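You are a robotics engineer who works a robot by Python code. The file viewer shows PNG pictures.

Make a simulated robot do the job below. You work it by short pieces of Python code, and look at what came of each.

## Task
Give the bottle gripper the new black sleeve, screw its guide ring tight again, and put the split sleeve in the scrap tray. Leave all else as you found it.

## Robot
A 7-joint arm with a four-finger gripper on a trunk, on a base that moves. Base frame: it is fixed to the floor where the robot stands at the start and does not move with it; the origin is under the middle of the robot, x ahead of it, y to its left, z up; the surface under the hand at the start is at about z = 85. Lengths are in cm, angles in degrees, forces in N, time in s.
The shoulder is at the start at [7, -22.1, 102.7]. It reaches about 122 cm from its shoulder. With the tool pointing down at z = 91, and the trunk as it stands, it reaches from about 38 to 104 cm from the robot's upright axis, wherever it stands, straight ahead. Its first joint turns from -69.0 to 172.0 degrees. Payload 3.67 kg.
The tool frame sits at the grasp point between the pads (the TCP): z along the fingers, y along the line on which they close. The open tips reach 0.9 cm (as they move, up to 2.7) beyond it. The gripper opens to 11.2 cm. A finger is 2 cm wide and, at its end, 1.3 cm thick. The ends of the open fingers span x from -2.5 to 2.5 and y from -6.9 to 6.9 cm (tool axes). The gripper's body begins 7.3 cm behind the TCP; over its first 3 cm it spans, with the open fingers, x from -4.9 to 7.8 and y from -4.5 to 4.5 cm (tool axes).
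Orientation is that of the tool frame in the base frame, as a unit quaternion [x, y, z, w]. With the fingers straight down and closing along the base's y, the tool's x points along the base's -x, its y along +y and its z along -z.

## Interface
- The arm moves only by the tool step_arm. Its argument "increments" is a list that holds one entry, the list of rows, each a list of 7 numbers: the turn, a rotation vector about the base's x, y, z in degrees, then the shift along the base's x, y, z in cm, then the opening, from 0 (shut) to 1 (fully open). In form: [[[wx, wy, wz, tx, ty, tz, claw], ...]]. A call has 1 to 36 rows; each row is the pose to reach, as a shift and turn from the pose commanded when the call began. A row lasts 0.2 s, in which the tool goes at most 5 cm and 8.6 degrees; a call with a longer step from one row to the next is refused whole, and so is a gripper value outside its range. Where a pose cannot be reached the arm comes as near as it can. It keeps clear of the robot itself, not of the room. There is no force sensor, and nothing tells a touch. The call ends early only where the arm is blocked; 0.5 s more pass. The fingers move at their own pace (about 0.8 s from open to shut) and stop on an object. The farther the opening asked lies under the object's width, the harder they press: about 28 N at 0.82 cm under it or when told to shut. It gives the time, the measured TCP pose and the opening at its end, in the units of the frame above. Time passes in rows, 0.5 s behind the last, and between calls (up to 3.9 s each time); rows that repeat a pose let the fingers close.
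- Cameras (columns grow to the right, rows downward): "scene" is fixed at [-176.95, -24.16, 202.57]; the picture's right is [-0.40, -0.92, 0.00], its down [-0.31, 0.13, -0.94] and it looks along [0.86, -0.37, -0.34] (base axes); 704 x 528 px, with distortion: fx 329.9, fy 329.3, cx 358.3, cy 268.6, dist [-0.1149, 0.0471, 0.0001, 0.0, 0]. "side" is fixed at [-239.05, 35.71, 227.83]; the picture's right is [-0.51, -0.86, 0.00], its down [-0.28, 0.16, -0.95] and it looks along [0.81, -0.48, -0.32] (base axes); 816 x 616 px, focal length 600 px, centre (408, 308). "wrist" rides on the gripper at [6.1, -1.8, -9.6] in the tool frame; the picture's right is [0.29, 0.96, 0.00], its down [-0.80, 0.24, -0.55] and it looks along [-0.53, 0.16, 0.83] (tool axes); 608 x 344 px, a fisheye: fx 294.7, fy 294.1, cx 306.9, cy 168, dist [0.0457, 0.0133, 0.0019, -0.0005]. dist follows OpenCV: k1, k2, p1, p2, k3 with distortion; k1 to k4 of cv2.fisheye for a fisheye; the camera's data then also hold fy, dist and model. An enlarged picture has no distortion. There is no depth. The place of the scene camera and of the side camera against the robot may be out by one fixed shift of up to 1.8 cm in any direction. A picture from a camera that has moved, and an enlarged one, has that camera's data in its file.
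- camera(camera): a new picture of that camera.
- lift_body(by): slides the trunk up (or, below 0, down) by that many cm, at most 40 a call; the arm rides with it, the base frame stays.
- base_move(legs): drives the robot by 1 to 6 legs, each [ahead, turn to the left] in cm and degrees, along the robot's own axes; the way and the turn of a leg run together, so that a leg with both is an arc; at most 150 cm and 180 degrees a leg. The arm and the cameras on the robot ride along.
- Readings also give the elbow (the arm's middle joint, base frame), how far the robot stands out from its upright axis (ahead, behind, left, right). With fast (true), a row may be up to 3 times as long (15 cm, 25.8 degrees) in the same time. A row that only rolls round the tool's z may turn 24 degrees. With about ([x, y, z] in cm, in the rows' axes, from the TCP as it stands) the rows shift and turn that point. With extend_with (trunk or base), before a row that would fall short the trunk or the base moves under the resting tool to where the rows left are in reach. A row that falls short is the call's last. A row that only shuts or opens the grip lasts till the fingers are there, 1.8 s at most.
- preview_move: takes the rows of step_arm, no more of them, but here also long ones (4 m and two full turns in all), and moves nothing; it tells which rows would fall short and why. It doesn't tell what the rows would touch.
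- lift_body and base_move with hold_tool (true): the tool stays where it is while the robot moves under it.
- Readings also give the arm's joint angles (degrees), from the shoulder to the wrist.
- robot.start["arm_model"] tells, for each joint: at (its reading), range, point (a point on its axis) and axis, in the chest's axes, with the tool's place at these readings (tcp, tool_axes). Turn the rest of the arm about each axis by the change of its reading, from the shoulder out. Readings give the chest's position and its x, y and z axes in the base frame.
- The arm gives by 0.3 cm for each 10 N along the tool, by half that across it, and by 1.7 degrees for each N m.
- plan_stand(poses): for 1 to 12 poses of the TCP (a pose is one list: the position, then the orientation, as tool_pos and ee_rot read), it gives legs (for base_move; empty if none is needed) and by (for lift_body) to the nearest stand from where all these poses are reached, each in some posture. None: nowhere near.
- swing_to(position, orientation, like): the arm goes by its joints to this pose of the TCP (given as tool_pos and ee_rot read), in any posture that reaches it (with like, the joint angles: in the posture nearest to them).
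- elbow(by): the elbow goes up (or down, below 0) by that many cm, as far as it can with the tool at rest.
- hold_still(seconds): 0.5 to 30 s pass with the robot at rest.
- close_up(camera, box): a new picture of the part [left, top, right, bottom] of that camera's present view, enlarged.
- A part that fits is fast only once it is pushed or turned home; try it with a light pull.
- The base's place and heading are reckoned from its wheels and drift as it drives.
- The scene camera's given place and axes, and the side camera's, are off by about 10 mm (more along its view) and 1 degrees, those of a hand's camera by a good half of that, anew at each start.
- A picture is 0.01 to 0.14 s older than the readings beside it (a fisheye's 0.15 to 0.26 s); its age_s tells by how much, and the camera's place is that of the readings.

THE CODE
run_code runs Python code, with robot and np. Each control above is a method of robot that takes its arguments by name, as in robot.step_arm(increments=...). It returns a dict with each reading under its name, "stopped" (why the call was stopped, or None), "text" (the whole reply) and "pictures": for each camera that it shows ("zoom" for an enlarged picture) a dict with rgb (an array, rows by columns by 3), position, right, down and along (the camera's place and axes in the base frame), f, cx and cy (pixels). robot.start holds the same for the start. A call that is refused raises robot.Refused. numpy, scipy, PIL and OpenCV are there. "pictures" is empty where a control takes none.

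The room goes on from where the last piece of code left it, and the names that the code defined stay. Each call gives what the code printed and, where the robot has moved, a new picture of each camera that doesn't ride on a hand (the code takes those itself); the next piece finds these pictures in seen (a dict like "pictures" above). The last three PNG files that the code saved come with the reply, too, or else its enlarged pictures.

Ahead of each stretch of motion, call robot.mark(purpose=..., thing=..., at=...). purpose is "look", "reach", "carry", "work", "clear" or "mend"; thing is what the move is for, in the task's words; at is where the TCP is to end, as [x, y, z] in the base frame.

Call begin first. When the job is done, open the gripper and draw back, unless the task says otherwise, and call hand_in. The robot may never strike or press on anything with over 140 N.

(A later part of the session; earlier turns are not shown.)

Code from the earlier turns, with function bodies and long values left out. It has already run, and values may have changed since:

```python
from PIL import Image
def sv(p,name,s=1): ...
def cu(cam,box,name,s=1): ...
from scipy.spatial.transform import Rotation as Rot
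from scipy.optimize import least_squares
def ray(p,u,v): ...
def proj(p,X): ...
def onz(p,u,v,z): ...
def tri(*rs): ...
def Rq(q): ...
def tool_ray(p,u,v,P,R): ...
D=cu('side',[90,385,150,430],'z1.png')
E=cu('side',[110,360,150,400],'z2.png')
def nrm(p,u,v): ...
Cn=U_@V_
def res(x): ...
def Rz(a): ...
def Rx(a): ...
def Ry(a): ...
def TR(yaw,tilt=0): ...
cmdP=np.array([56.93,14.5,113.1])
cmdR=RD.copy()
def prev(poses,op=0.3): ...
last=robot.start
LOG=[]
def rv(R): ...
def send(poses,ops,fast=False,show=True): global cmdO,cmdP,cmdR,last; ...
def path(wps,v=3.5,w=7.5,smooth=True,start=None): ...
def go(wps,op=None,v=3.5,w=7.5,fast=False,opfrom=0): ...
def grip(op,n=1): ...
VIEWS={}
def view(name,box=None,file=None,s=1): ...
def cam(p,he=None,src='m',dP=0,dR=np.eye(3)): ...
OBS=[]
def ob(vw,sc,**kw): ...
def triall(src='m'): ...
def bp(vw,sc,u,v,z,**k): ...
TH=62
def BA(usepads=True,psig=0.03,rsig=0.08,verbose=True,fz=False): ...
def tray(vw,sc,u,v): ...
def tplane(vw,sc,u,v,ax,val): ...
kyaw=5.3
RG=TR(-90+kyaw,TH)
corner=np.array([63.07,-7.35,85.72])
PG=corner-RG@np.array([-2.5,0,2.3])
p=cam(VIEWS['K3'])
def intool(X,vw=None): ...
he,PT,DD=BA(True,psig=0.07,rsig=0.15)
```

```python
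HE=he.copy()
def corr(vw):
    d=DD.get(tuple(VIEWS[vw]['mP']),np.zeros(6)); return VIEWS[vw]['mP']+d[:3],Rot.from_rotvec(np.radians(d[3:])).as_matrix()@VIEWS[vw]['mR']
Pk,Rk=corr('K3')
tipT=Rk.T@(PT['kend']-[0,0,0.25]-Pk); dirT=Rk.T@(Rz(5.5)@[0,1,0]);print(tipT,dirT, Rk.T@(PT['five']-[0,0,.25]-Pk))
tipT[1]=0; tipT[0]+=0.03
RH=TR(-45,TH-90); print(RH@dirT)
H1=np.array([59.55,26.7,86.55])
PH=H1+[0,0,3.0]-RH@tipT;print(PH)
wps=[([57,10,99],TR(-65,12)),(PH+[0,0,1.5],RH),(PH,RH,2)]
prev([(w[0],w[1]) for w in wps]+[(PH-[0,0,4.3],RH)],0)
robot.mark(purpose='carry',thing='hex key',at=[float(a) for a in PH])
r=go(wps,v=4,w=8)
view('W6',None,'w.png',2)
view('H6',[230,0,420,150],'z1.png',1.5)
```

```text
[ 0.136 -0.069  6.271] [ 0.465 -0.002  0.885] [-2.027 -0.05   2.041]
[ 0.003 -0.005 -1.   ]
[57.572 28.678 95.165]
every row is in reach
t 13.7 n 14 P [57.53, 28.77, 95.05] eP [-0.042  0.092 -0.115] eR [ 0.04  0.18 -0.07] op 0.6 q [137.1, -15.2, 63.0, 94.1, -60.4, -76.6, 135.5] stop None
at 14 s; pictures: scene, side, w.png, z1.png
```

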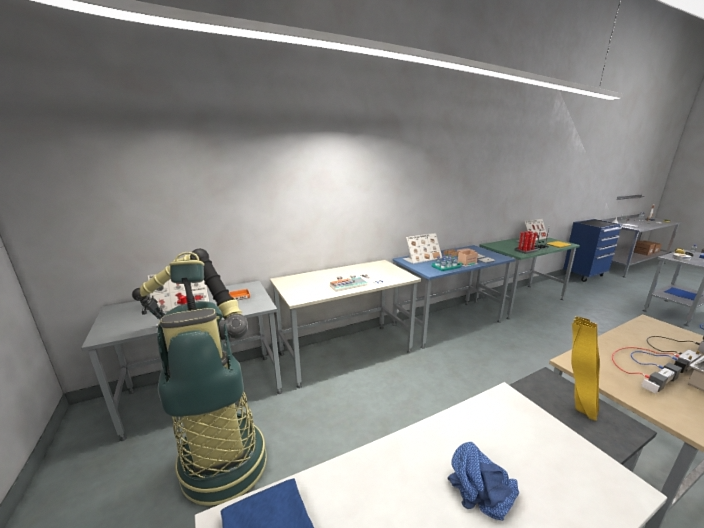

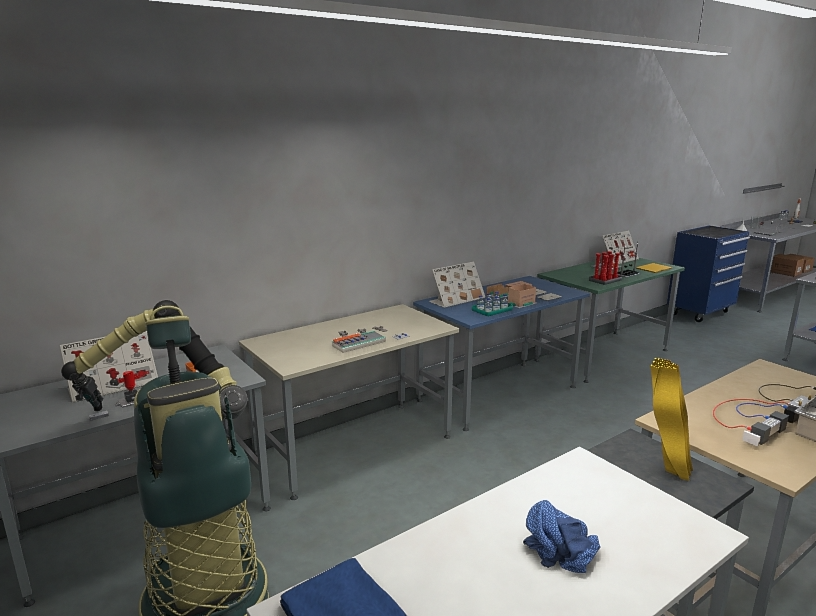

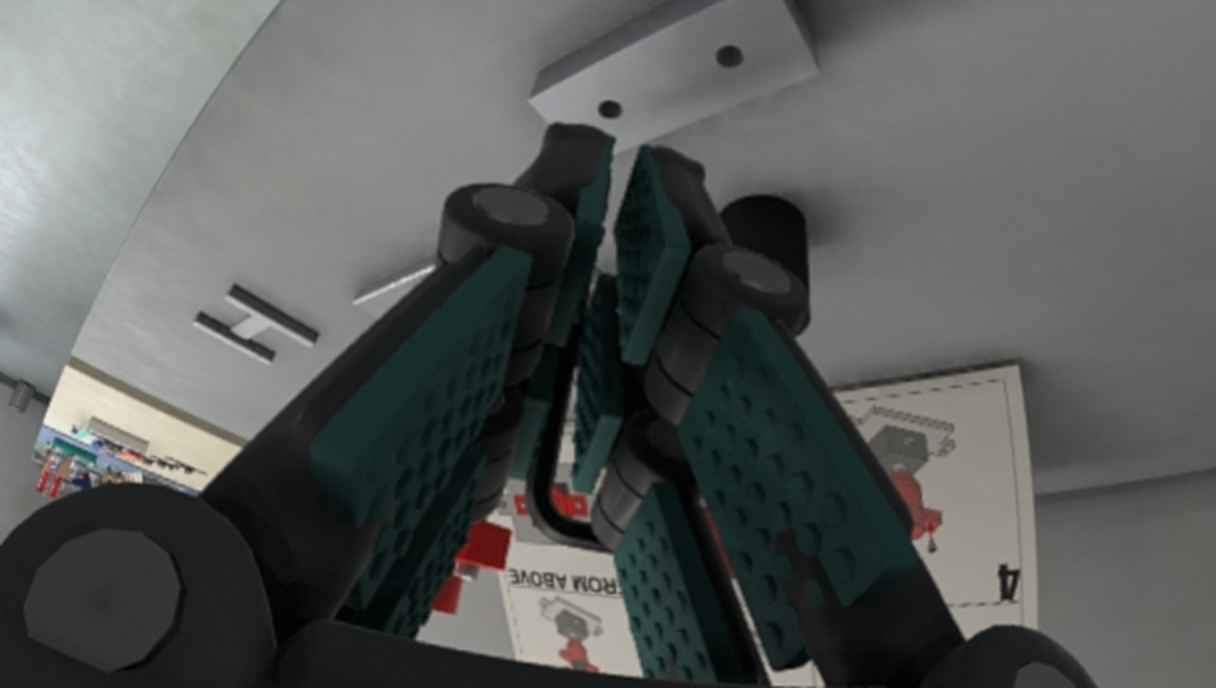

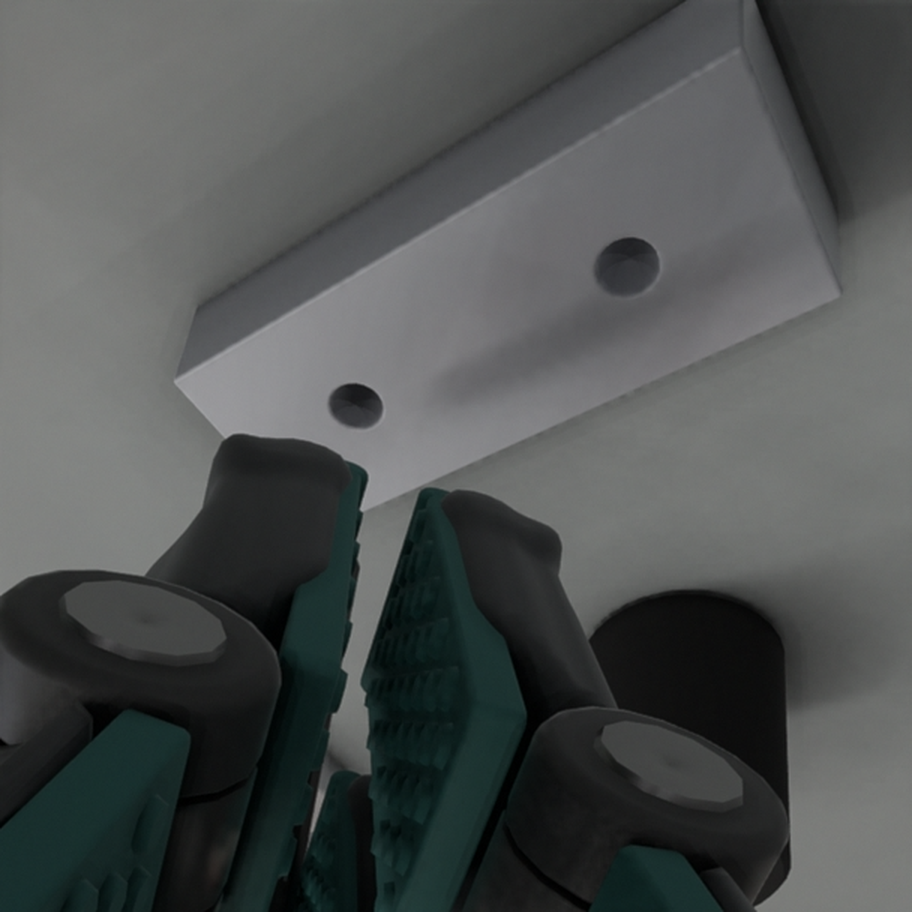

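```python
ob('H6',1.5,h1=(356,405),h2=(627,266),b1=(175,381),b3=(840,294),b4=(741,46))
ob('B2',1,b4=(473,170))
he,PT,DD=BA(True,psig=0.07,rsig=0.15);print({k:v.round(2) for k,v in PT.items()})
HE=he.copy()
Pk,Rk=corr('K3');t0=Rk.T@(PT['kend']-[0,0,0.25]-Pk);print('tip',t0)
P6,R6=corr('H6');print('tip now',P6+R6@[t0[0]+.03,0,t0[2]],'hole',PT['h1'])
view('K6',[215,60,385,260],'z1.png',1.2)
S6=cu('side',[75,378,125,424],'z2.png')
view('H6b',[290,40,320,70],'z3.png',1)
```

```text
he [-0.711  0.734  0.732 -0.596 -0.451  0.159] sd [0.086 0.034 0.21  0.163 0.124 0.076] cam [ 5.389 -1.066 -8.868] pads [ 2.475  0.537 -3.698  5.794  5.609  0.688]
rms px 0.1533075484144709
[[ 0.001 -0.037  0.002 -0.065  0.102  0.082]
 [-0.115  0.036  0.014  0.046  0.049 -0.02 ]
 [-0.066 -0.031 -0.143 -0.205  0.036  0.162]
 [ 0.074  0.01   0.057  0.057 -0.031 -0.044]
 [ 0.101  0.021  0.031 -0.002 -0.055  0.043]]
[]
{'pc1': array([64.98,  6.07, 85.8 ]), 'pc2': array([63.91, 17.9 , 85.69]), 'boltL': array([68.11, 19.56, 86.15]), 'sR': array([69.05,  8.43, 99.21]), 'sL': array([68.39, 16.4 , 99.19]), 'eL1': array([67.27, 17.4 , 98.52]), 'eL2': array([69.44, 17.63, 98.49]), 'h1': array([59.47, 26.66, 86.46]), 'h2': array([59.13, 30.65, 86.42]), 'b1': array([58.1 , 24.58, 86.48]), 'b2': array([61.22, 24.82, 86.43]), 'b3': array([60.52, 32.77, 86.44]), 'slv': array([67.69, 28.48, 89.4 ]), 'r1a': array([ 61.46, -12.02,  85.87]), 'r1b': array([ 61.31, -11.12,  85.81]), 'r2a': array([60.73, -3.78, 85.95]), 'r2b': array([60.58, -2.91, 85.9 ]), 'r2c': array([67.62, -3.17, 85.94]), 'r2d': array([67.53, -2.3 , 85.86]), 'five': array([62.99, -7.24, 86.51]), 'kend': array([62.53, -2.54, 86.44]), 'cb1': array([63.4 , -3.69, 85.27]), 'cb2': array([64.95, -3.56, 85.37]), 'boltR': array([69.45,  5.15, 86.18]), 'pc4':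 array([73.74,  6.86, 85.82]), 'tR1': array([68.41,  4.11, 85.84]), 'tR2': array([70.71,  4.31, 85.87]), 'b4': array([57.38, 32.5 , 86.42])}
tip [ 0.12  -0.067  6.344]
tip now [59.63  26.782 89.403] hole [59.466 26.663 86.457]
at 14 s; pictures: z1.png, z2.png, z3.png
```

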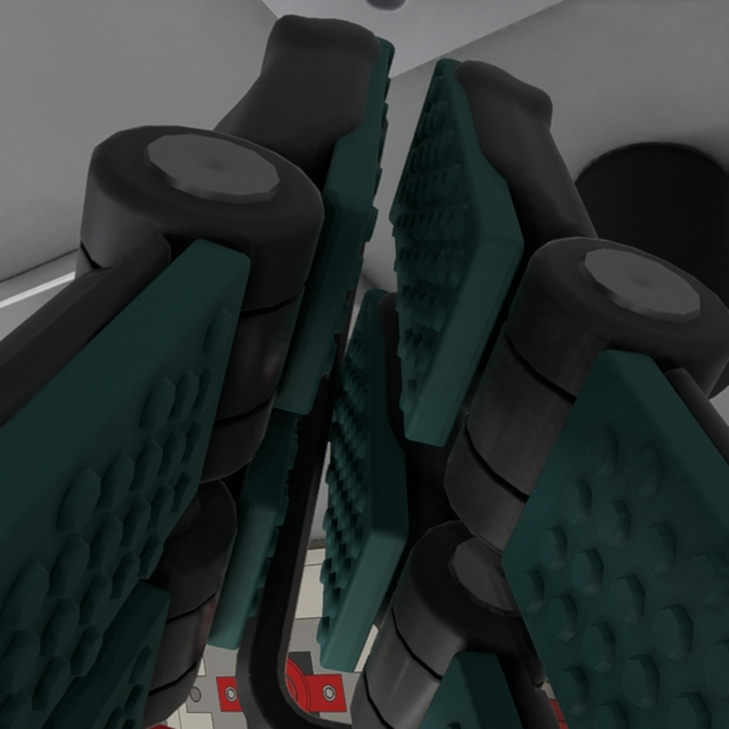

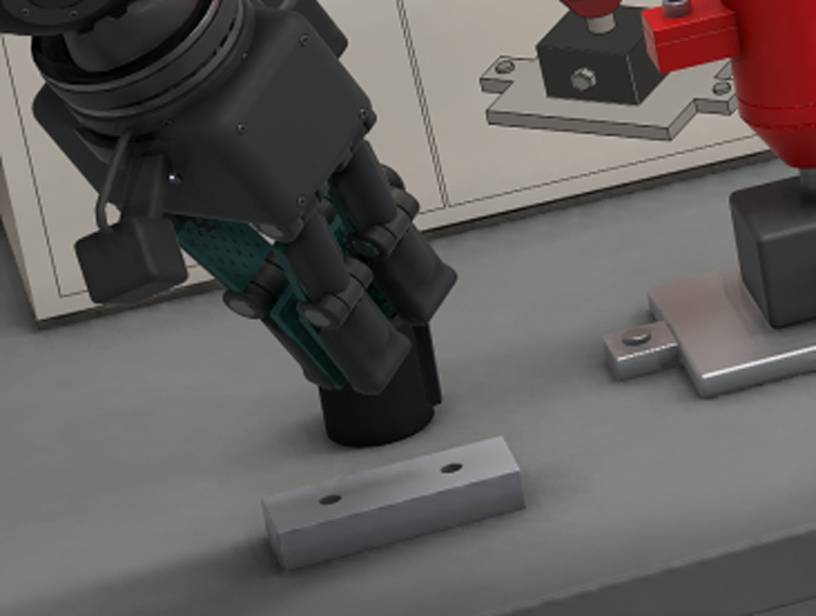

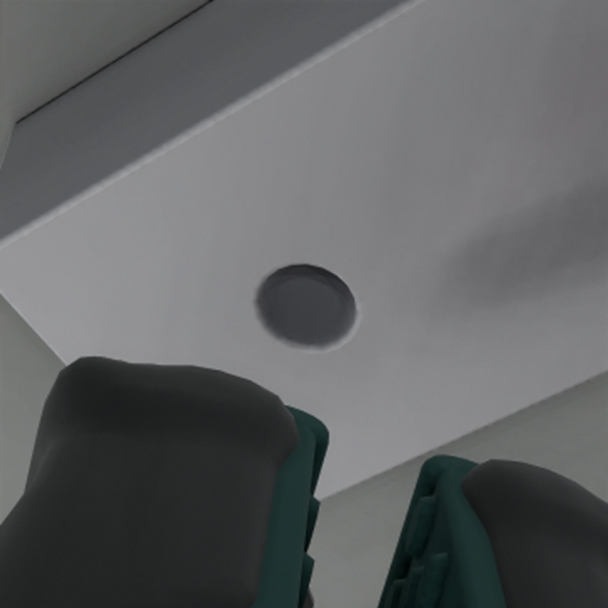

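```python
tipT=np.array([t0[0]+.03,-0.01,t0[2]])
dlt=PT['h1']+[0,0,0.35]-(P6+R6@tipT);print(dlt)
robot.mark(purpose='carry',thing='hex key',at=[float(a) for a in cmdP+dlt])
r=go([(cmdP+dlt,cmdR)],v=1.5)
view('H7',[230,0,420,150],'z1.png',1.5)
S7=cu('side',[88,398,112,422],'z2.png')
```

```text
[-0.156 -0.112 -2.597]
t 14.5 n 3 P [57.41, 28.51, 92.46] eP [-0.006 -0.056 -0.108] eR [-0.01  0.05 -0.1 ] op 0.6 q [136.0, -15.9, 61.8, 95.2, -61.4, -74.8, 137.1] stop None
at 15 s; pictures: scene, side, z1.png, z2.png
```

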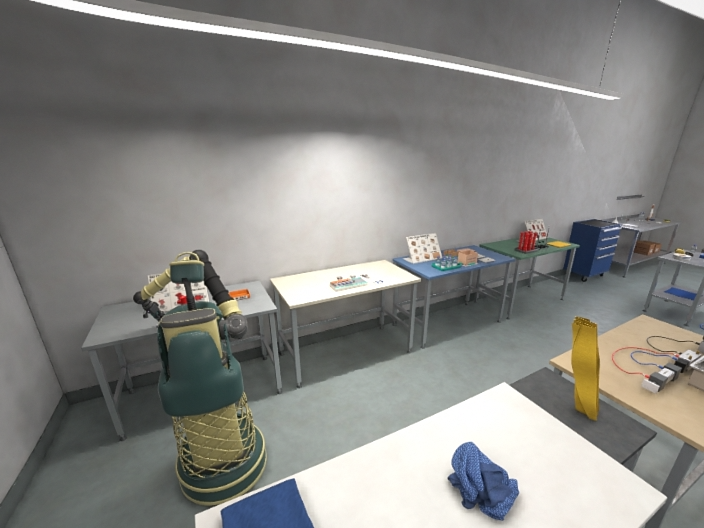

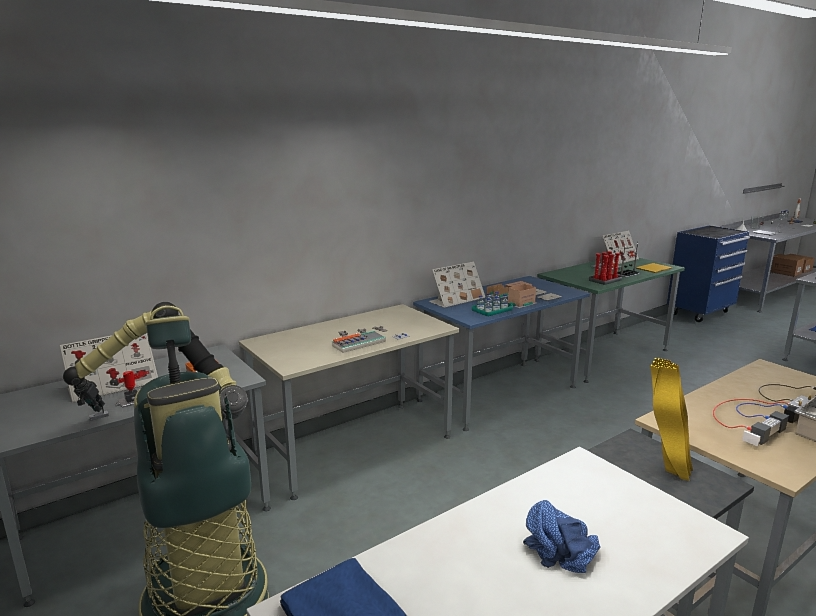

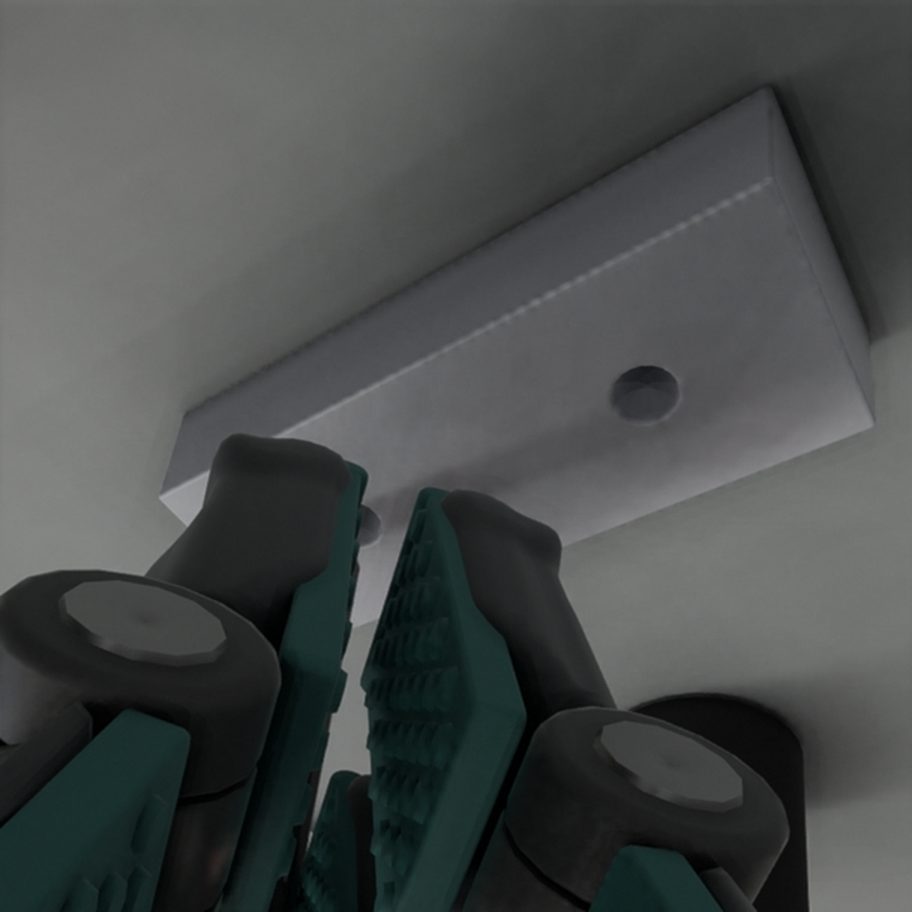

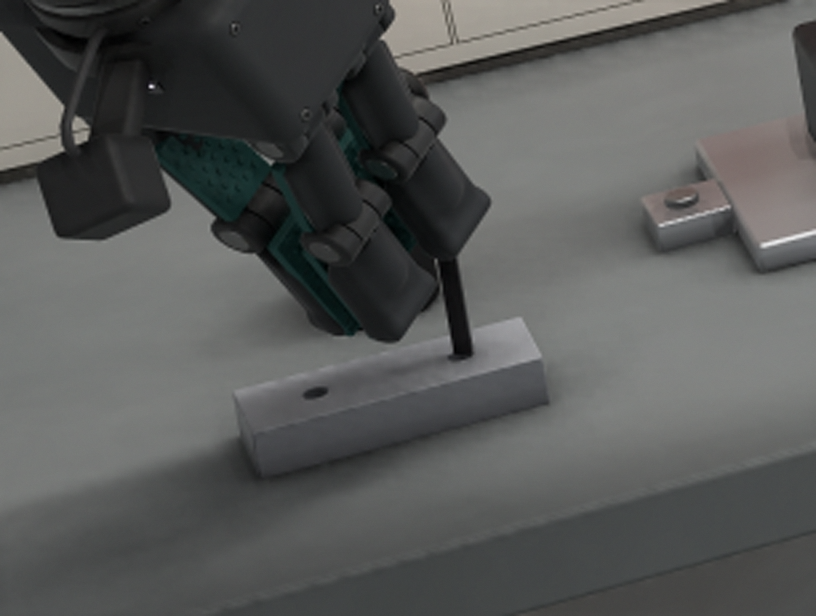

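```python
ob('H7',1.5,h2=(645,394),b1=(160,497),b3=(874,425),b4=(773,177))
he,PT,DD=BA(True,psig=0.07,rsig=0.15,verbose=False);HE=he.copy();print(he)
Pk,Rk=corr('K3');t0=Rk.T@(PT['kend']-[0,0,0.25]-Pk);print('tip',t0)
P7,R7=corr('H7');print('tip now',P7+R7@[t0[0]+.03,0,t0[2]],'hole',PT['h1'], 'hole in tool',R7.T@(PT['h1']-P7))
im=Image.fromarray(S7['rgb']).crop((410,300,530,390)).resize((960,720),Image.BICUBIC);im.save('z1.png')
print(S7['f'],S7['right'])
```

```text
[-0.734  0.745  0.66  -0.58  -0.48   0.144]
tip [ 0.093 -0.064  6.292]
tip now [59.484 26.531 87.118] hole [59.441 26.661 86.411] hole in tool [0.562 0.062 6.858]
9597.1 [-0.511 -0.859  0.   ]
at 15 s; pictures: z1.png
```

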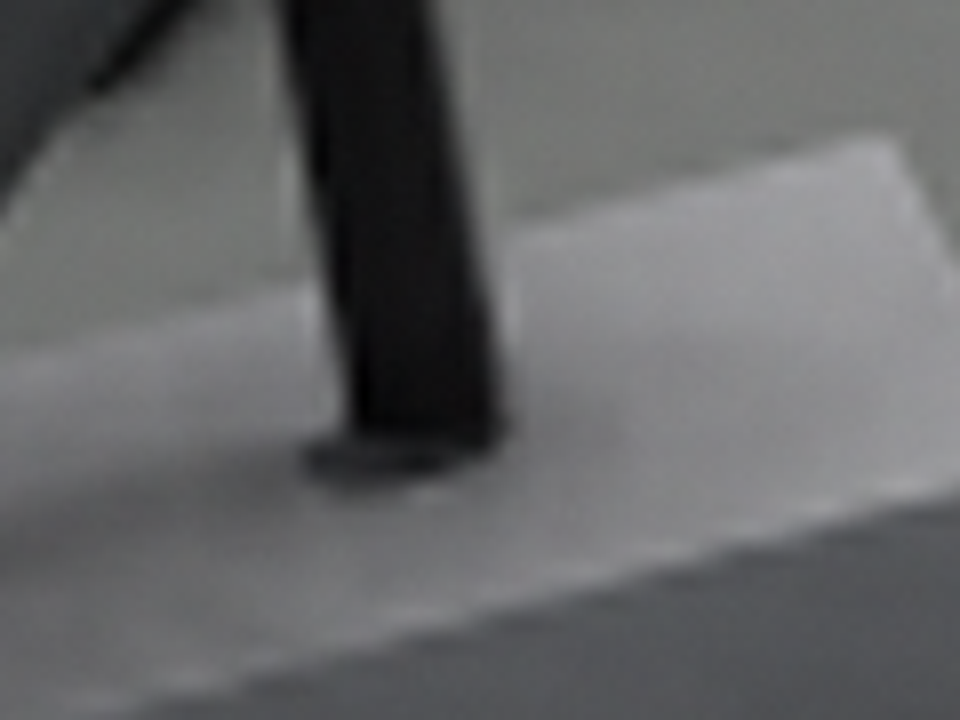

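```python
Pa=cmdP+[-0.03,0.12,0]
robot.mark(purpose='carry',thing='hex key',at=[float(a) for a in Pa-[0,0,1.25]])
r=send([(Pa,cmdR),(Pa-[0,0,.3],cmdR),(Pa-[0,0,.8],cmdR),(Pa-[0,0,1.25],cmdR)],[0]*4)
view('K8',[215,60,385,260],'z1.png',1.2)
S8=cu('side',[88,398,112,422],'z2.png')
```

```text
t 15.6 n 4 P [57.43, 28.69, 91.47] eP [0.044 0.004 0.152] eR [-0.01  0.05 -0.1 ] op 0.6 q [135.6, -16.7, 61.1, 95.2, -61.6, -73.9, 137.5] stop None
at 16 s; pictures: scene, side, z1.png, z2.png
```

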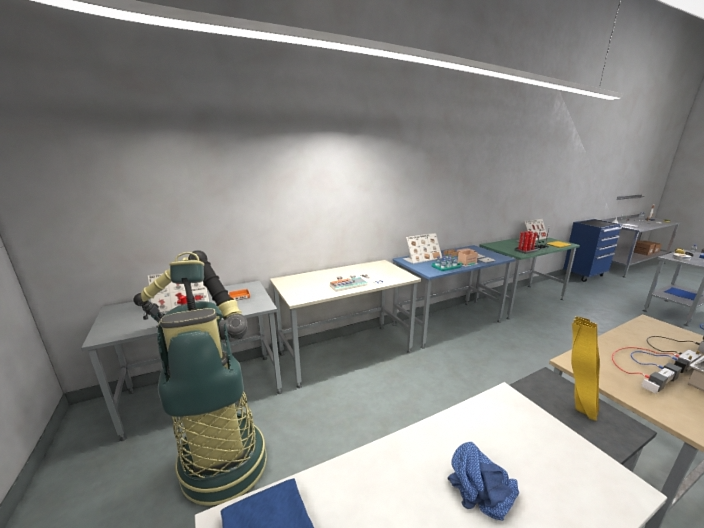

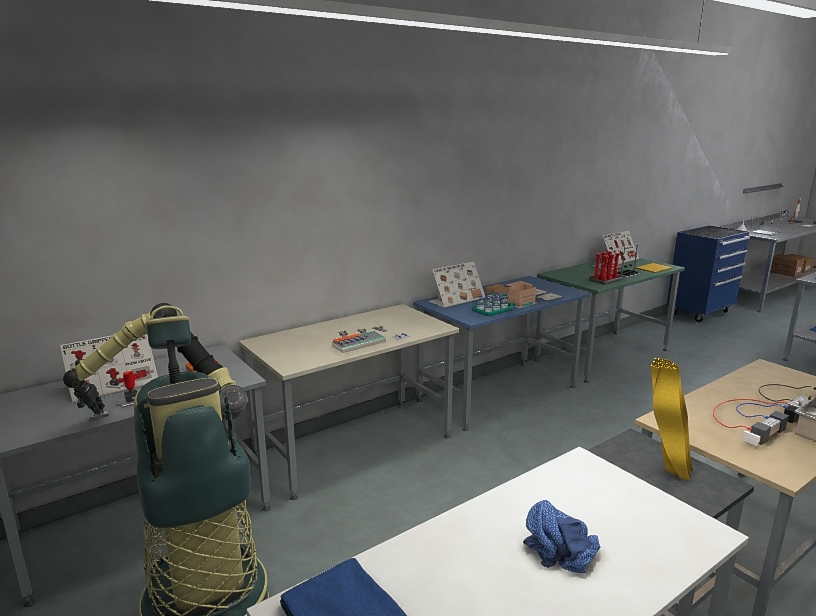

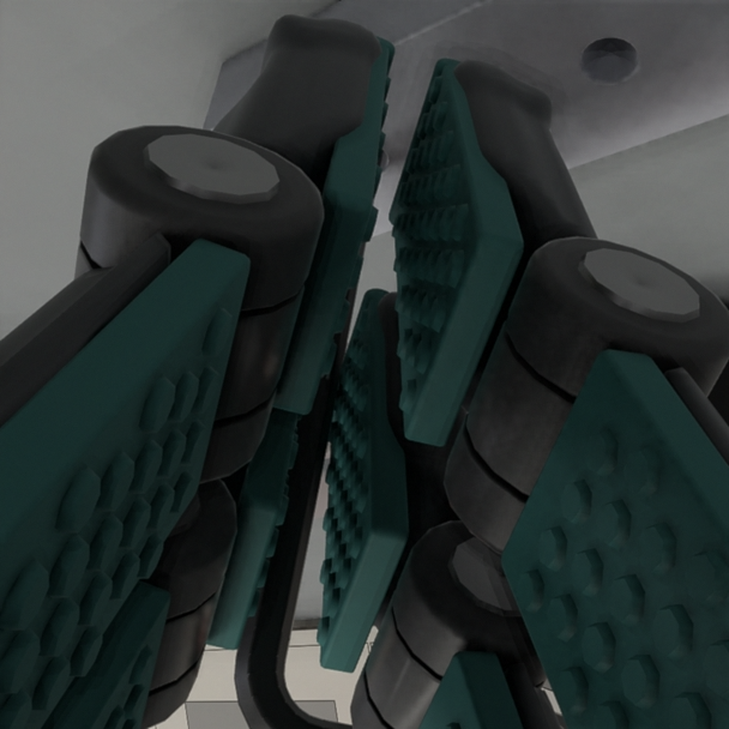

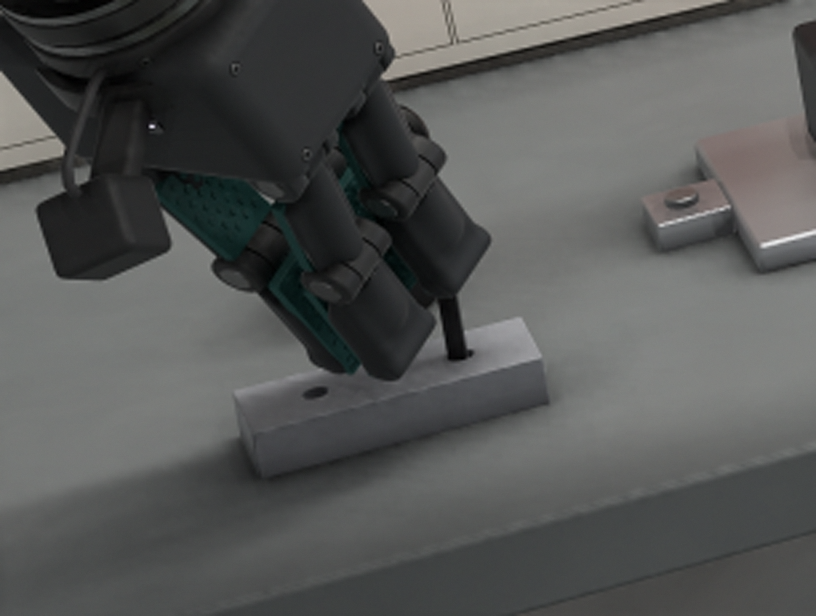

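```python
KEYSTAND=(cmdP.copy(),cmdR.copy())
robot.mark(purpose='clear',thing='hex key',at=[float(a) for a in cmdP-cmdR[:,2]*6])
r=send([(cmdP,cmdR)]*3,[0.1,0.2,0.3])
S9=cu('side',[88,398,112,422],'z2.png')
view('K9',[215,60,385,260],'z1.png',1.2)
```

```text
t 17.2 n 3 P [57.4, 28.71, 91.46] eP [0.014 0.024 0.142] eR [ 0.03  0.15 -0.12] op 3.4 q [135.1, -16.6, 61.3, 95.2, -62.0, -74.1, 137.8] stop None
at 17 s; pictures: scene, side, z2.png, z1.png
```

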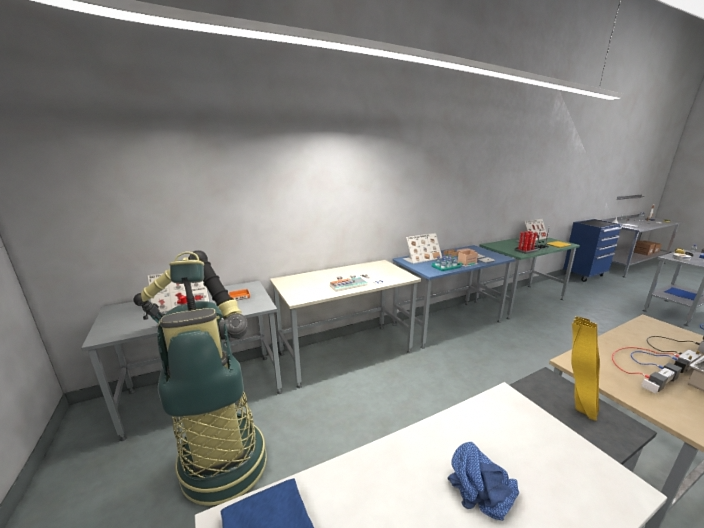

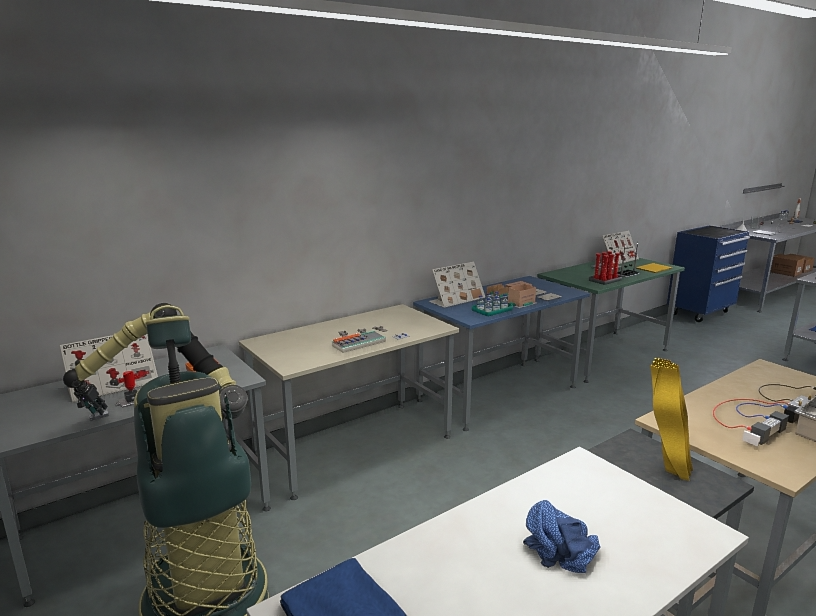

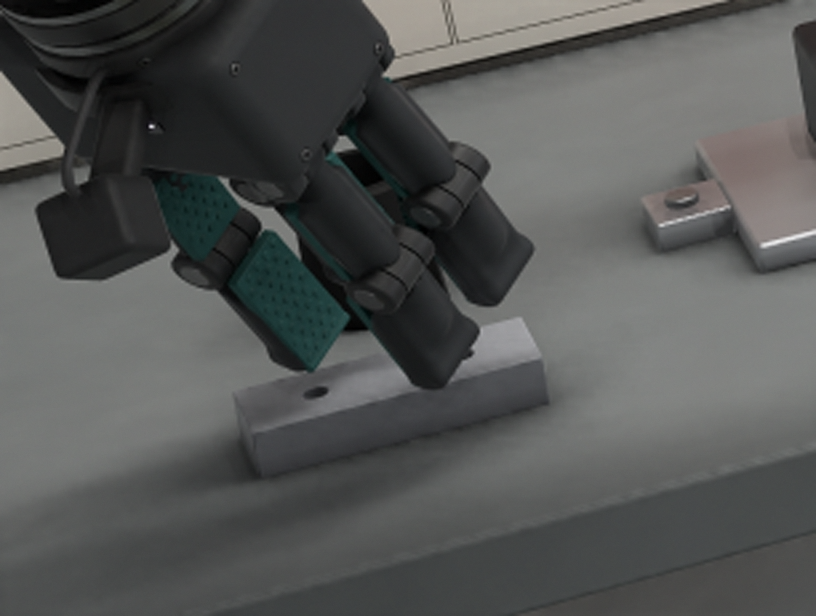

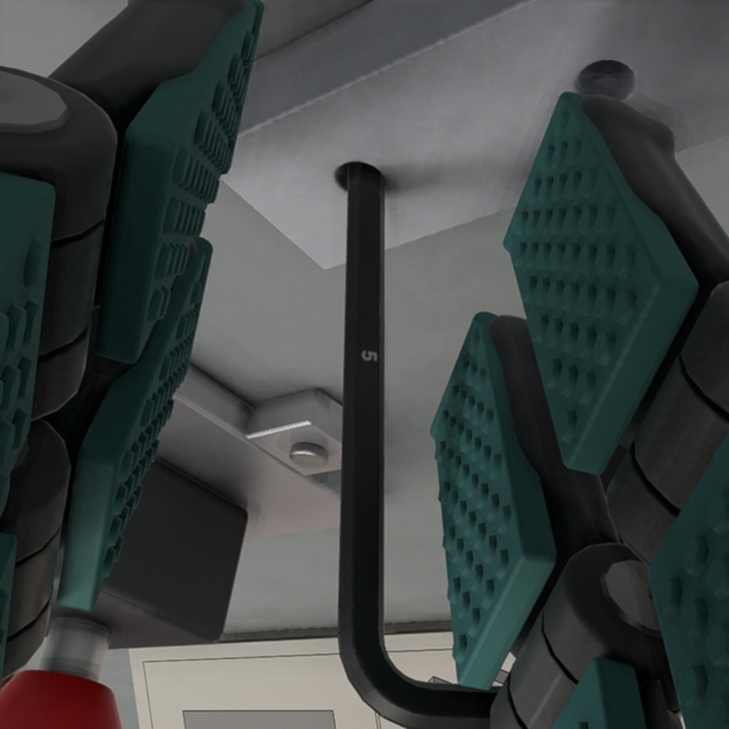

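```python
H1=PT['h1'].copy()
P1=cmdP-cmdR[:,2]*7+cmdR[:,0]*0.8
RR=TR(45,9)
top=H1+[0,0,-0.6]-RR[:,2]*8.7
Ppre=top-RR@np.array([1.7,0,6.5])
print(P1,top,Ppre)
wps=[(P1,cmdR,2.5),(P1*0.5+Ppre*0.5+[0,0,2],TR(-15,-15)),(Ppre,RR)]
prev([(w[0],w[1]) for w in wps])
robot.mark(purpose='reach',thing='hex key',at=[float(a) for a in Ppre])
r=go(wps,op=0.3,w=8)
view('W10',None,'w.png',1.5)
view('K10',[200,20,400,220],'z1.png',1.5)
S10=cu('side',[80,380,120,422],'z2.png')
```

```text
[54.563 31.509 97.123] [60.403 27.623 94.404] [ 62.31   29.529 100.558]
every row is in reach
t 20.9 n 16 P [62.23, 29.47, 100.59] eP [-0.08  -0.059  0.032] eR [ 0.18 -0.11  0.05] op 3.4 q [115.0, -3.9, 82.4, 79.8, -58.5, -93.1, 35.9] stop None
at 21 s; pictures: scene, side, w.png, z1.png, z2.png
```

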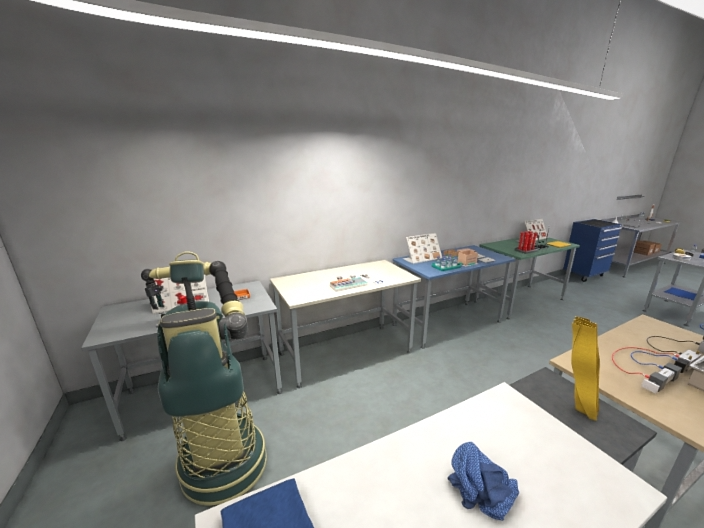

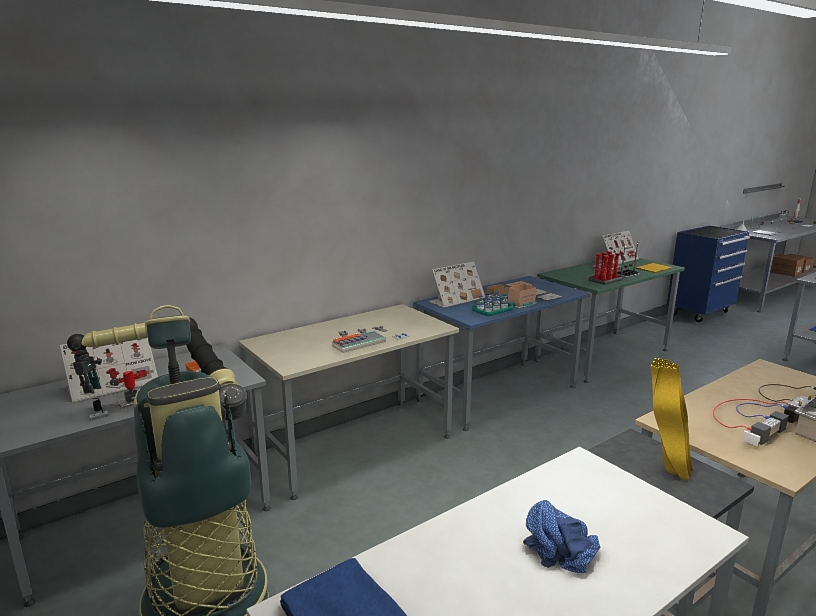

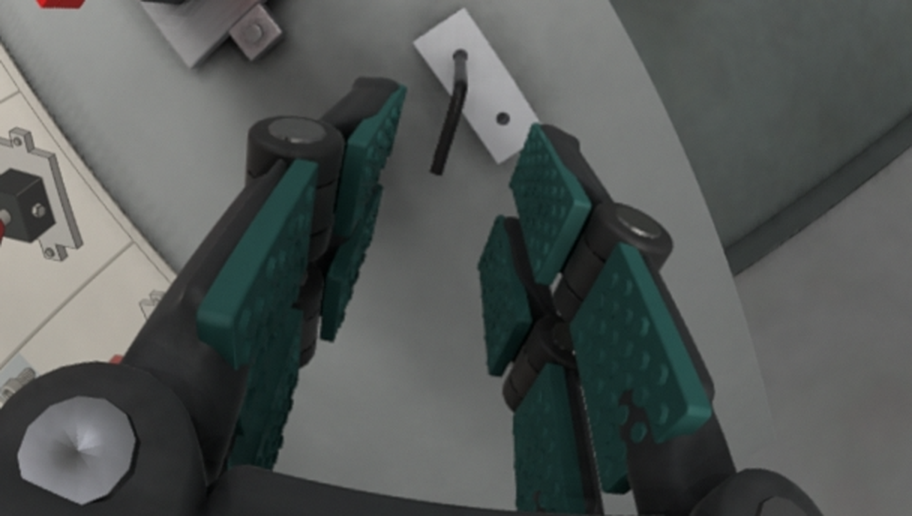

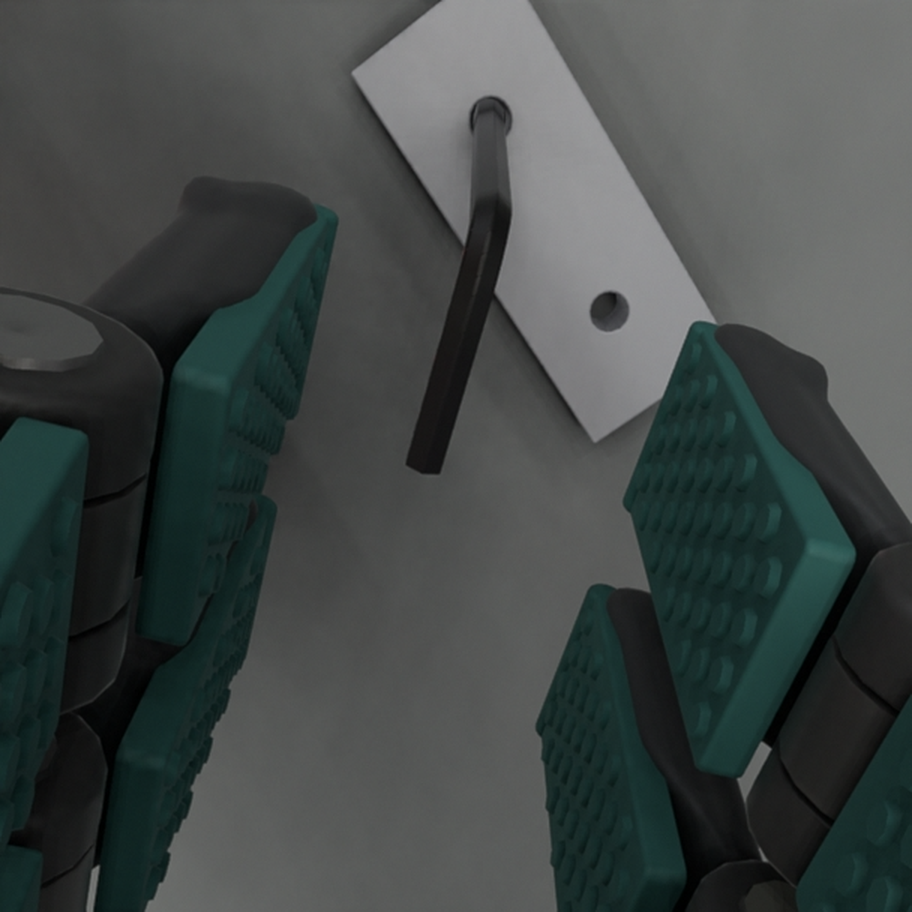

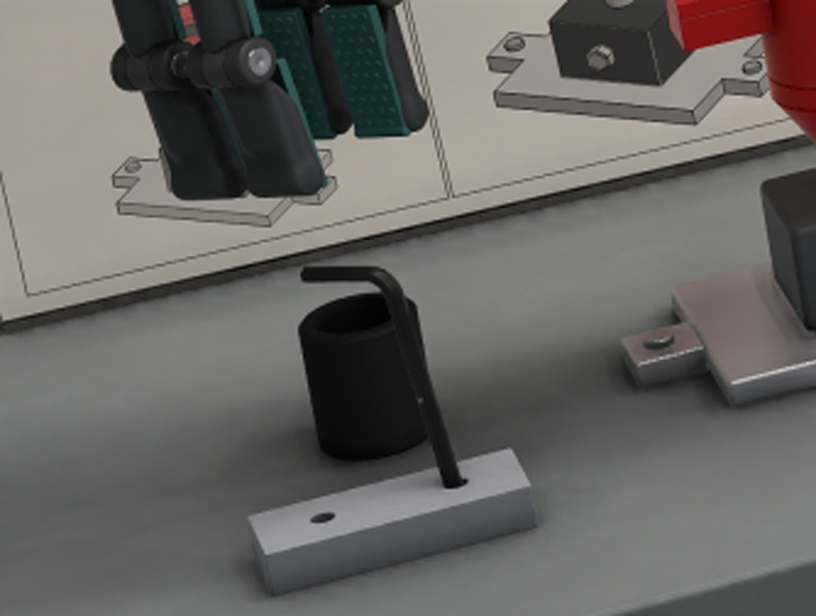

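```python
ob('K10',1.5,h2=(609,311),b2=(352,73),b3=(595,442),h1=(491,117))
ob('K9',1.2,h2=(605,80),b2=(326,269),boltL=(307,456))
he,PT,DD=BA(True,psig=0.07,rsig=0.15);HE=he.copy();print({k:v.round(2) for k,v in PT.items()})
def camc(vw):
    d=DD.get(tuple(VIEWS[vw]['mP']),np.zeros(6)); return cam(VIEWS[vw],dP=d[:3],dR=Rot.from_rotvec(np.radians(d[3:])).as_matrix())
def rayc(vw,sc,u,v): return ray(camc(vw),(u+.5)/sc-.5,(v+.5)/sc-.5)
def bpc(vw,sc,u,v,z): return onz(camc(vw),(u+.5)/sc-.5,(v+.5)/sc-.5,z)
zk=PT['kend'][2]-0.25
ku=Rz(5.5)@[0,1,0];kx=Rz(5.5)@[1,0,0]
for vw,u,v in [('K1',678,212),('K1',215,537),('K1',182,615),('K1',301,754),('K2',473,78),('K2',348,640),('K2',450,776),('K2',620,806),('K2',357,745)]:
    X=bpc(vw,1.5,u,v,zk)-PT['kend'];print(vw,round(X@ku,2),round(X@kx,2))
# side camera
SOB=[(S10,'h1',455,483),(S10,'h2',322,517),(S10,'b1',530,488),(S10,'b2',512,449),(S10,'b3',249,518),(S10,'b4',267,556),(S10,'boltL',657,340),(E,'sL',254,277),(E,'sR',518,215),(D,'boltL',368,245),(D,'h1',180,381),(D,'h2',57,413)]
def scam(p,x):
    q=dict(p);R=Rot.from_rotvec(np.radians(x[:3])).as_matrix()
    Cs=np.array([p['right'],p['down'],p['along']],float).T;U_,_,V_=np.linalg.svd(Cs);Cs=R@U_@V_
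    q['right'],q['down'],q['along']=Cs.T;q['position']=np.array(p['position'])+x[3:6];return q
def sf(x): return np.concatenate([proj(scam(p,x),PT[k])-[u,v] for p,k,u,v in SOB]+[x[3:6]/1.0])
ss=least_squares(sf,np.zeros(6));SX=ss.x;print(SX,ss.fun.round(1))
```

```text
he [-0.745  0.737  0.84  -0.58  -0.431  0.185] sd [0.076 0.032 0.178 0.157 0.118 0.073] cam [ 5.355 -1.063 -8.76 ] pads [ 2.46   0.534 -3.617  5.761  5.578  0.745]
rms px 0.16611929047359636
[[ 0.011 -0.051 -0.    -0.084  0.079  0.091]
 [-0.1    0.04   0.017  0.064  0.043  0.007]
 [-0.06  -0.035 -0.143 -0.213  0.029  0.172]
 [ 0.083  0.009  0.062  0.061 -0.033 -0.043]
 [ 0.094 -0.011  0.033 -0.006 -0.072  0.   ]
 [ 0.083  0.016  0.396 -0.023 -0.041  0.043]
 [-0.035  0.005 -0.032 -0.007  0.035 -0.176]
 [-0.068  0.025 -0.168  0.035  0.039  0.048]]
[]
{'pc1': array([64.99,  6.08, 85.78]), 'pc2': array([63.92, 17.88, 85.67]), 'boltL': array([68.1 , 19.53, 86.14]), 'sR': array([69.06,  8.44, 99.14]), 'sL': array([68.39, 16.39, 99.13]), 'eL1': array([67.27, 17.38, 98.46]), 'eL2': array([69.44, 17.61, 98.43]), 'h1': array([59.48, 26.61, 86.45]), 'h2': array([59.14, 30.6 , 86.43]), 'b1': array([58.11, 24.55, 86.45]), 'b2': array([61.26, 24.78, 86.47]), 'b3': array([60.51, 32.7 , 86.45]), 'slv': array([67.68, 28.43, 89.4 ]), 'r1a': array([ 61.47, -11.95,  85.86]), 'r1b': array([ 61.32, -11.06,  85.79]), 'r2a': array([60.75, -3.75, 85.91]), 'r2b': array([60.6 , -2.88, 85.87]), 'r2c': array([67.62, -3.13, 85.92]), 'r2d': array([67.53, -2.26, 85.83]), 'five': array([63.  , -7.19, 86.5 ]), 'kend': array([62.54, -2.5 , 86.43]), 'cb1': array([63.41, -3.65, 85.26]), 'cb2': array([64.96, -3.52, 85.36]), 'boltR': array([69.45,  5.17, 86.16]), 'pc4': array([73.72,  6.87, 85.8 ]), 'tR1': array([68.4 ,  4.13, 85.82]), 'tR2':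 array([70.69,  4.33, 85.85]), 'b4': array([57.4 , 32.43, 86.42])}
K1 -0.01 0.07
K1 -8.05 0.03
K1 -9.2 0.66
K1 -9.23 3.36
K2 0.01 0.03
K2 -7.96 -0.04
K2 -9.21 1.35
K2 -9.19 3.29
K2 -9.07 0.29
[-0.51  -0.025 -0.577 -0.351  0.826 -0.008] [ 1.1  1.1  1.1  1.7 -0.6 -2.1 -1.3 -0.9 -1.1 -1.7 -1.3 -1.   1.3 -2.5  1.4 -1.2 -1.6  1.   0.1  2.   0.7  1.9  0.3  2.  -0.4  0.8 -0. ]
at 21 s; pictures: none, as the robot has not moved
```

```python
for k,p in VIEWS.items():
    Cp=np.array([p['right'],p['down'],p['along']]).T
    print(k,p['mR'].T@(p['position']-p['mP']),p['cR'].T@(p['position']-p['cP']),rv(Cp@Cn.T@p['mR'].T).round(2),rv(Cp@Cn.T@p['cR'].T).round(2),p['age_s'])
r=robot.camera(camera='wrist');print(r.keys());p=r['pictures']['wrist'];print(p['position'],p['right'],p['along'],VIEWS['K10']['position'],VIEWS['W10']['position'])
```

```text
W0 [ 6.089 -1.891 -9.712] [ 6.04 -1.89 -9.68] [ 0.  0. -0.] [ 0.11  0.11 -0.  ] 0.253
A [ 6.089 -1.891 -9.712] [ 6.04 -1.89 -9.68] [ 0.  0. -0.] [ 0.11  0.11 -0.  ] 0.253
B [ 6.089 -1.891 -9.712] [ 6.04 -1.89 -9.68] [ 0.  0. -0.] [ 0.11  0.11 -0.  ] 0.253
A2 [ 6.089 -1.891 -9.712] [ 6.04 -1.89 -9.68] [ 0.  0. -0.] [ 0.11  0.11 -0.  ] 0.253
B2 [ 6.089 -1.891 -9.712] [ 6.04 -1.89 -9.68] [ 0.  0. -0.] [ 0.11  0.11 -0.  ] 0.253
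F [ 6.089 -1.891 -9.712] [ 6.04 -1.89 -9.68] [ 0.  0. -0.] [ 0.11  0.11 -0.  ] 0.253
W1 [ 6.217 -2.075 -9.634] [ 6.057 -1.987 -9.621] [ 0.03 -0.03  0.1 ] [ 0.21 -0.17 -0.11] 0.243
K1 [ 6.217 -2.075 -9.634] [ 6.057 -1.987 -9.621] [ 0.03 -0.03  0.1 ] [ 0.21 -0.17 -0.11] 0.243
G1 [ 6.217 -2.075 -9.634] [ 6.057 -1.987 -9.621] [ 0.03 -0.03  0.1 ] [ 0.21 -0.17 -0.11] 0.243
G1b [ 6.217 -2.075 -9.634] [ 6.057 -1.987 -9.621] [ 0.03 -0.03  0.1 ] [ 0.21 -0.17 -0.11] 0.243
W2 [ 6.064 -1.981 -9.619] [ 5.978 -1.841 -9.771] [ 0.14 -0.09 -0.21] [ 0.27  0.04 -0.34] 0.227
K2 [ 6.064 -1.981 -9.619] [ 5.978 -1.841 -9.771] [ 0.14 -0.09 -0.21] [ 0.27  0.04 -0.34] 0.227
P2 [ 6.064 -1.981 -9.619] [ 5.978 -1.841 -9.771] [ 0.14 -0.09 -0.21] [ 0.27  0.04 -0.34] 0.227
F2 [ 6.064 -1.981 -9.619] [ 5.978 -1.841 -9.771] [ 0.14 -0.09 -0.21] [ 0.27  0.04 -0.34] 0.227
K3 [ 6.024 -1.9   -9.719] [ 5.916 -1.841 -9.818] [ 0.02 -0.13 -0.06] [0.26 0.   0.11] 0.247
K4 [ 6.118 -1.924 -9.578] [ 5.975 -1.811 -9.728] [ 0.16 -0.17  0.1 ] [0.39 0.05 0.12] 0.249
K5 [ 6.156 -1.895 -9.745] [ 5.961 -1.856 -9.867] [ 0.04 -0.01 -0.06] [0.35 0.1  0.03] 0.236
W5 [ 6.156 -1.895 -9.745] [ 5.961 -1.856 -9.867] [ 0.04 -0.01 -0.06] [0.35 0.1  0.03] 0.236
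W6 [ 5.98  -1.762 -9.658] [ 6.092 -1.704 -9.621] [ 0.14 -0.04  0.21] [0.18 0.14 0.14] 0.229
H6 [ 5.98  -1.762 -9.658] [ 6.092 -1.704 -9.621] [ 0.14 -0.04  0.21] [0.18 0.14 0.14] 0.229
K6 [ 5.98  -1.762 -9.658] [ 6.092 -1.704 -9.621] [ 0.14 -0.04  0.21] [0.18 0.14 0.14] 0.229
H6b [ 5.98  -1.762 -9.658] [ 6.092 -1.704 -9.621] [ 0.14 -0.04  0.21] [0.18 0.14 0.14] 0.229
H7 [ 5.988 -1.847 -9.824] [ 6.005 -1.868 -9.718] [0.14 0.13 0.08] [ 0.13  0.18 -0.03] 0.238
K8 [ 6.124 -1.875 -9.478] [ 6.025 -1.819 -9.605] [0.16 0.17 0.08] [ 0.15  0.22 -0.03] 0.241
K9 [ 6.113 -1.874 -9.473] [ 6.033 -1.819 -9.62 ] [0.17 0.14 0.06] [ 0.21  0.3  -0.05] 0.246
W10 [ 6.018 -1.883 -9.564] [ 6.152 -1.881 -9.557] [-0.08  0.21 -0.05] [0.09 0.1  0.  ] 0.239
K10 [ 6.018 -1.883 -9.564] [ 6.152 -1.881 -9.557] [-0.08  0.21 -0.05] [0.09 0.1  0.  ] 0.239
dict_keys(['stopped', 'text', 'taken', 'pictures'])
[ 60.4   24.96 110.96] [-0.878  0.476  0.044] [ 0.167  0.393 -0.904] [ 60.4   24.96 110.96] [ 60.4   24.96 110.96]
at 21 s; pictures: none, as the robot has not moved
```

```python
OBS=[o for o in OBS if o[0]!='H7']
he,PT,DD=BA(True,psig=0.07,rsig=0.15,verbose=False);HE=he.copy();print(he)
ss=least_squares(sf,np.zeros(6));SX=ss.x
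def settle():
    for i in range(3): robot.camera(camera='wrist')
KL,KS,KR=9.21,3.3,0.8
# key frame: origin at the long arm's tip, z from the bend to the tip, short arm along -x
a=np.linspace(0,np.pi/2,12)
KC=np.vstack([[0,0,0],np.c_[-KR*(1-np.cos(a)),0*a,-(KL-KR)-KR*np.sin(a)],[-KS,0,-KL]])
def polyd(pts,q):
    A_,B_=pts[:-1],pts[1:];d=B_-A_;t=np.clip(((q-A_)*d).sum(1)/(d*d).sum(1),0,1);e=q-(A_+t[:,None]*d);n=np.linalg.norm(e,axis=1);i=n.argmin()
    return n[i]*np.sign(d[i,0]*e[i,1]-d[i,1]*e[i,0])
def fitkey(items,T0,Rk0,prior=None):
    def f(x):
        T=T0+x[:3];Rk=Rk0@Rot.from_rotvec(np.radians(x[3:])).as_matrix();r=[]
        for c,sc,mid,ends in items:
            pts=np.array([proj(c,T+Rk@k) for k in KC]);ppc=c['f']/np.linalg.norm(T-c['position'])
            for u,v in mid: r.append(polyd(pts,np.array([u,v])/sc)/ppc)
            for i,(u,v) in ends: r+=list((pts[i]-np.array([u,v])/sc)/ppc)
        if prior: r+=list(prior(T,Rk))
        return np.array(r)
    s=least_squares(f,np.zeros(6));print('res cm',s.fun.round(2))
    return T0+s.x[:3],Rk0@Rot.from_rotvec(np.radians(s.x[3:])).as_matrix()
items=[(camc('K9'),1.2,[(365,185),(365,300),(363,450),(361,620),(430,706),(485,712)],[]),
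(camc('K10'),1.5,[(490,115),(490,170),(478,280),(450,380)],[(-1,(424,466))]),
(scam(S10,SX),1,[(453,478),(420,378),(397,305),(360,273)],[(-1,(301,273))])]
TK,RK=fitkey(items,H1-[0,0,1.3],RR)
print(TK,RK,rv(RK@RR.T))
def yawtilt(R):
    z=R[:,2];return np.degrees(np.arctan2(-R[0,1],R[1,1])),np.degrees(np.arccos(-z[2])),np.degrees(np.arctan2(-z[1],-z[0]))
print(yawtilt(RK),PT['h1'])
```

```text
[-0.723  0.728  0.903 -0.604 -0.414  0.188]
res cm [ 0.   -0.01  0.01  0.03 -0.04  0.03 -0.01  0.01  0.01  0.01  0.03  0.08  0.02 -0.02 -0.02 -0.01  0.12  0.04]
[59.411 26.491 85.031] [[-0.699 -0.709 -0.099]
 [-0.7    0.706 -0.11 ]
 [ 0.148 -0.007 -0.989]] [ 0.024 -0.631  0.126]
(np.float64(45.124602317374574), np.float64(8.547937420287509), np.float64(47.98449419702648)) [59.486 26.601 86.493]
at 21 s; pictures: none, as the robot has not moved
```

```python
Pc,Rc=corr('K10')
tipT=np.array([1.6,0,9.5])
Pg=TK-RK@tipT; print(Pg,Pc-cmdP,rv(Rc@cmdR.T))
Pg_c=Pg-(Pc-cmdP)*[1,1,0]*0.6
robot.mark(purpose='reach',thing='hex key',at=[float(a) for a in Pg_c])
r=go([(Pg_c,RK)],op=0.15,v=2.5)
settle()
view('K11',[215,20,385,220],'z1.png',1.5)
S11=cu('side',[80,380,120,422],'z2.png')
```

```text
[61.474 28.66  94.188] [-0.098 -0.043  0.022] [ 0.188 -0.091 -0.128]
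t 22.2 n 4 P [61.63, 28.8, 94.02] eP [ 0.097  0.114 -0.168] eR [-0.25 -0.02 -0.13] op 1.68 q [112.3, -3.0, 79.6, 84.4, -61.4, -88.6, 38.1] stop None
at 22 s; pictures: scene, side, z1.png, z2.png
```

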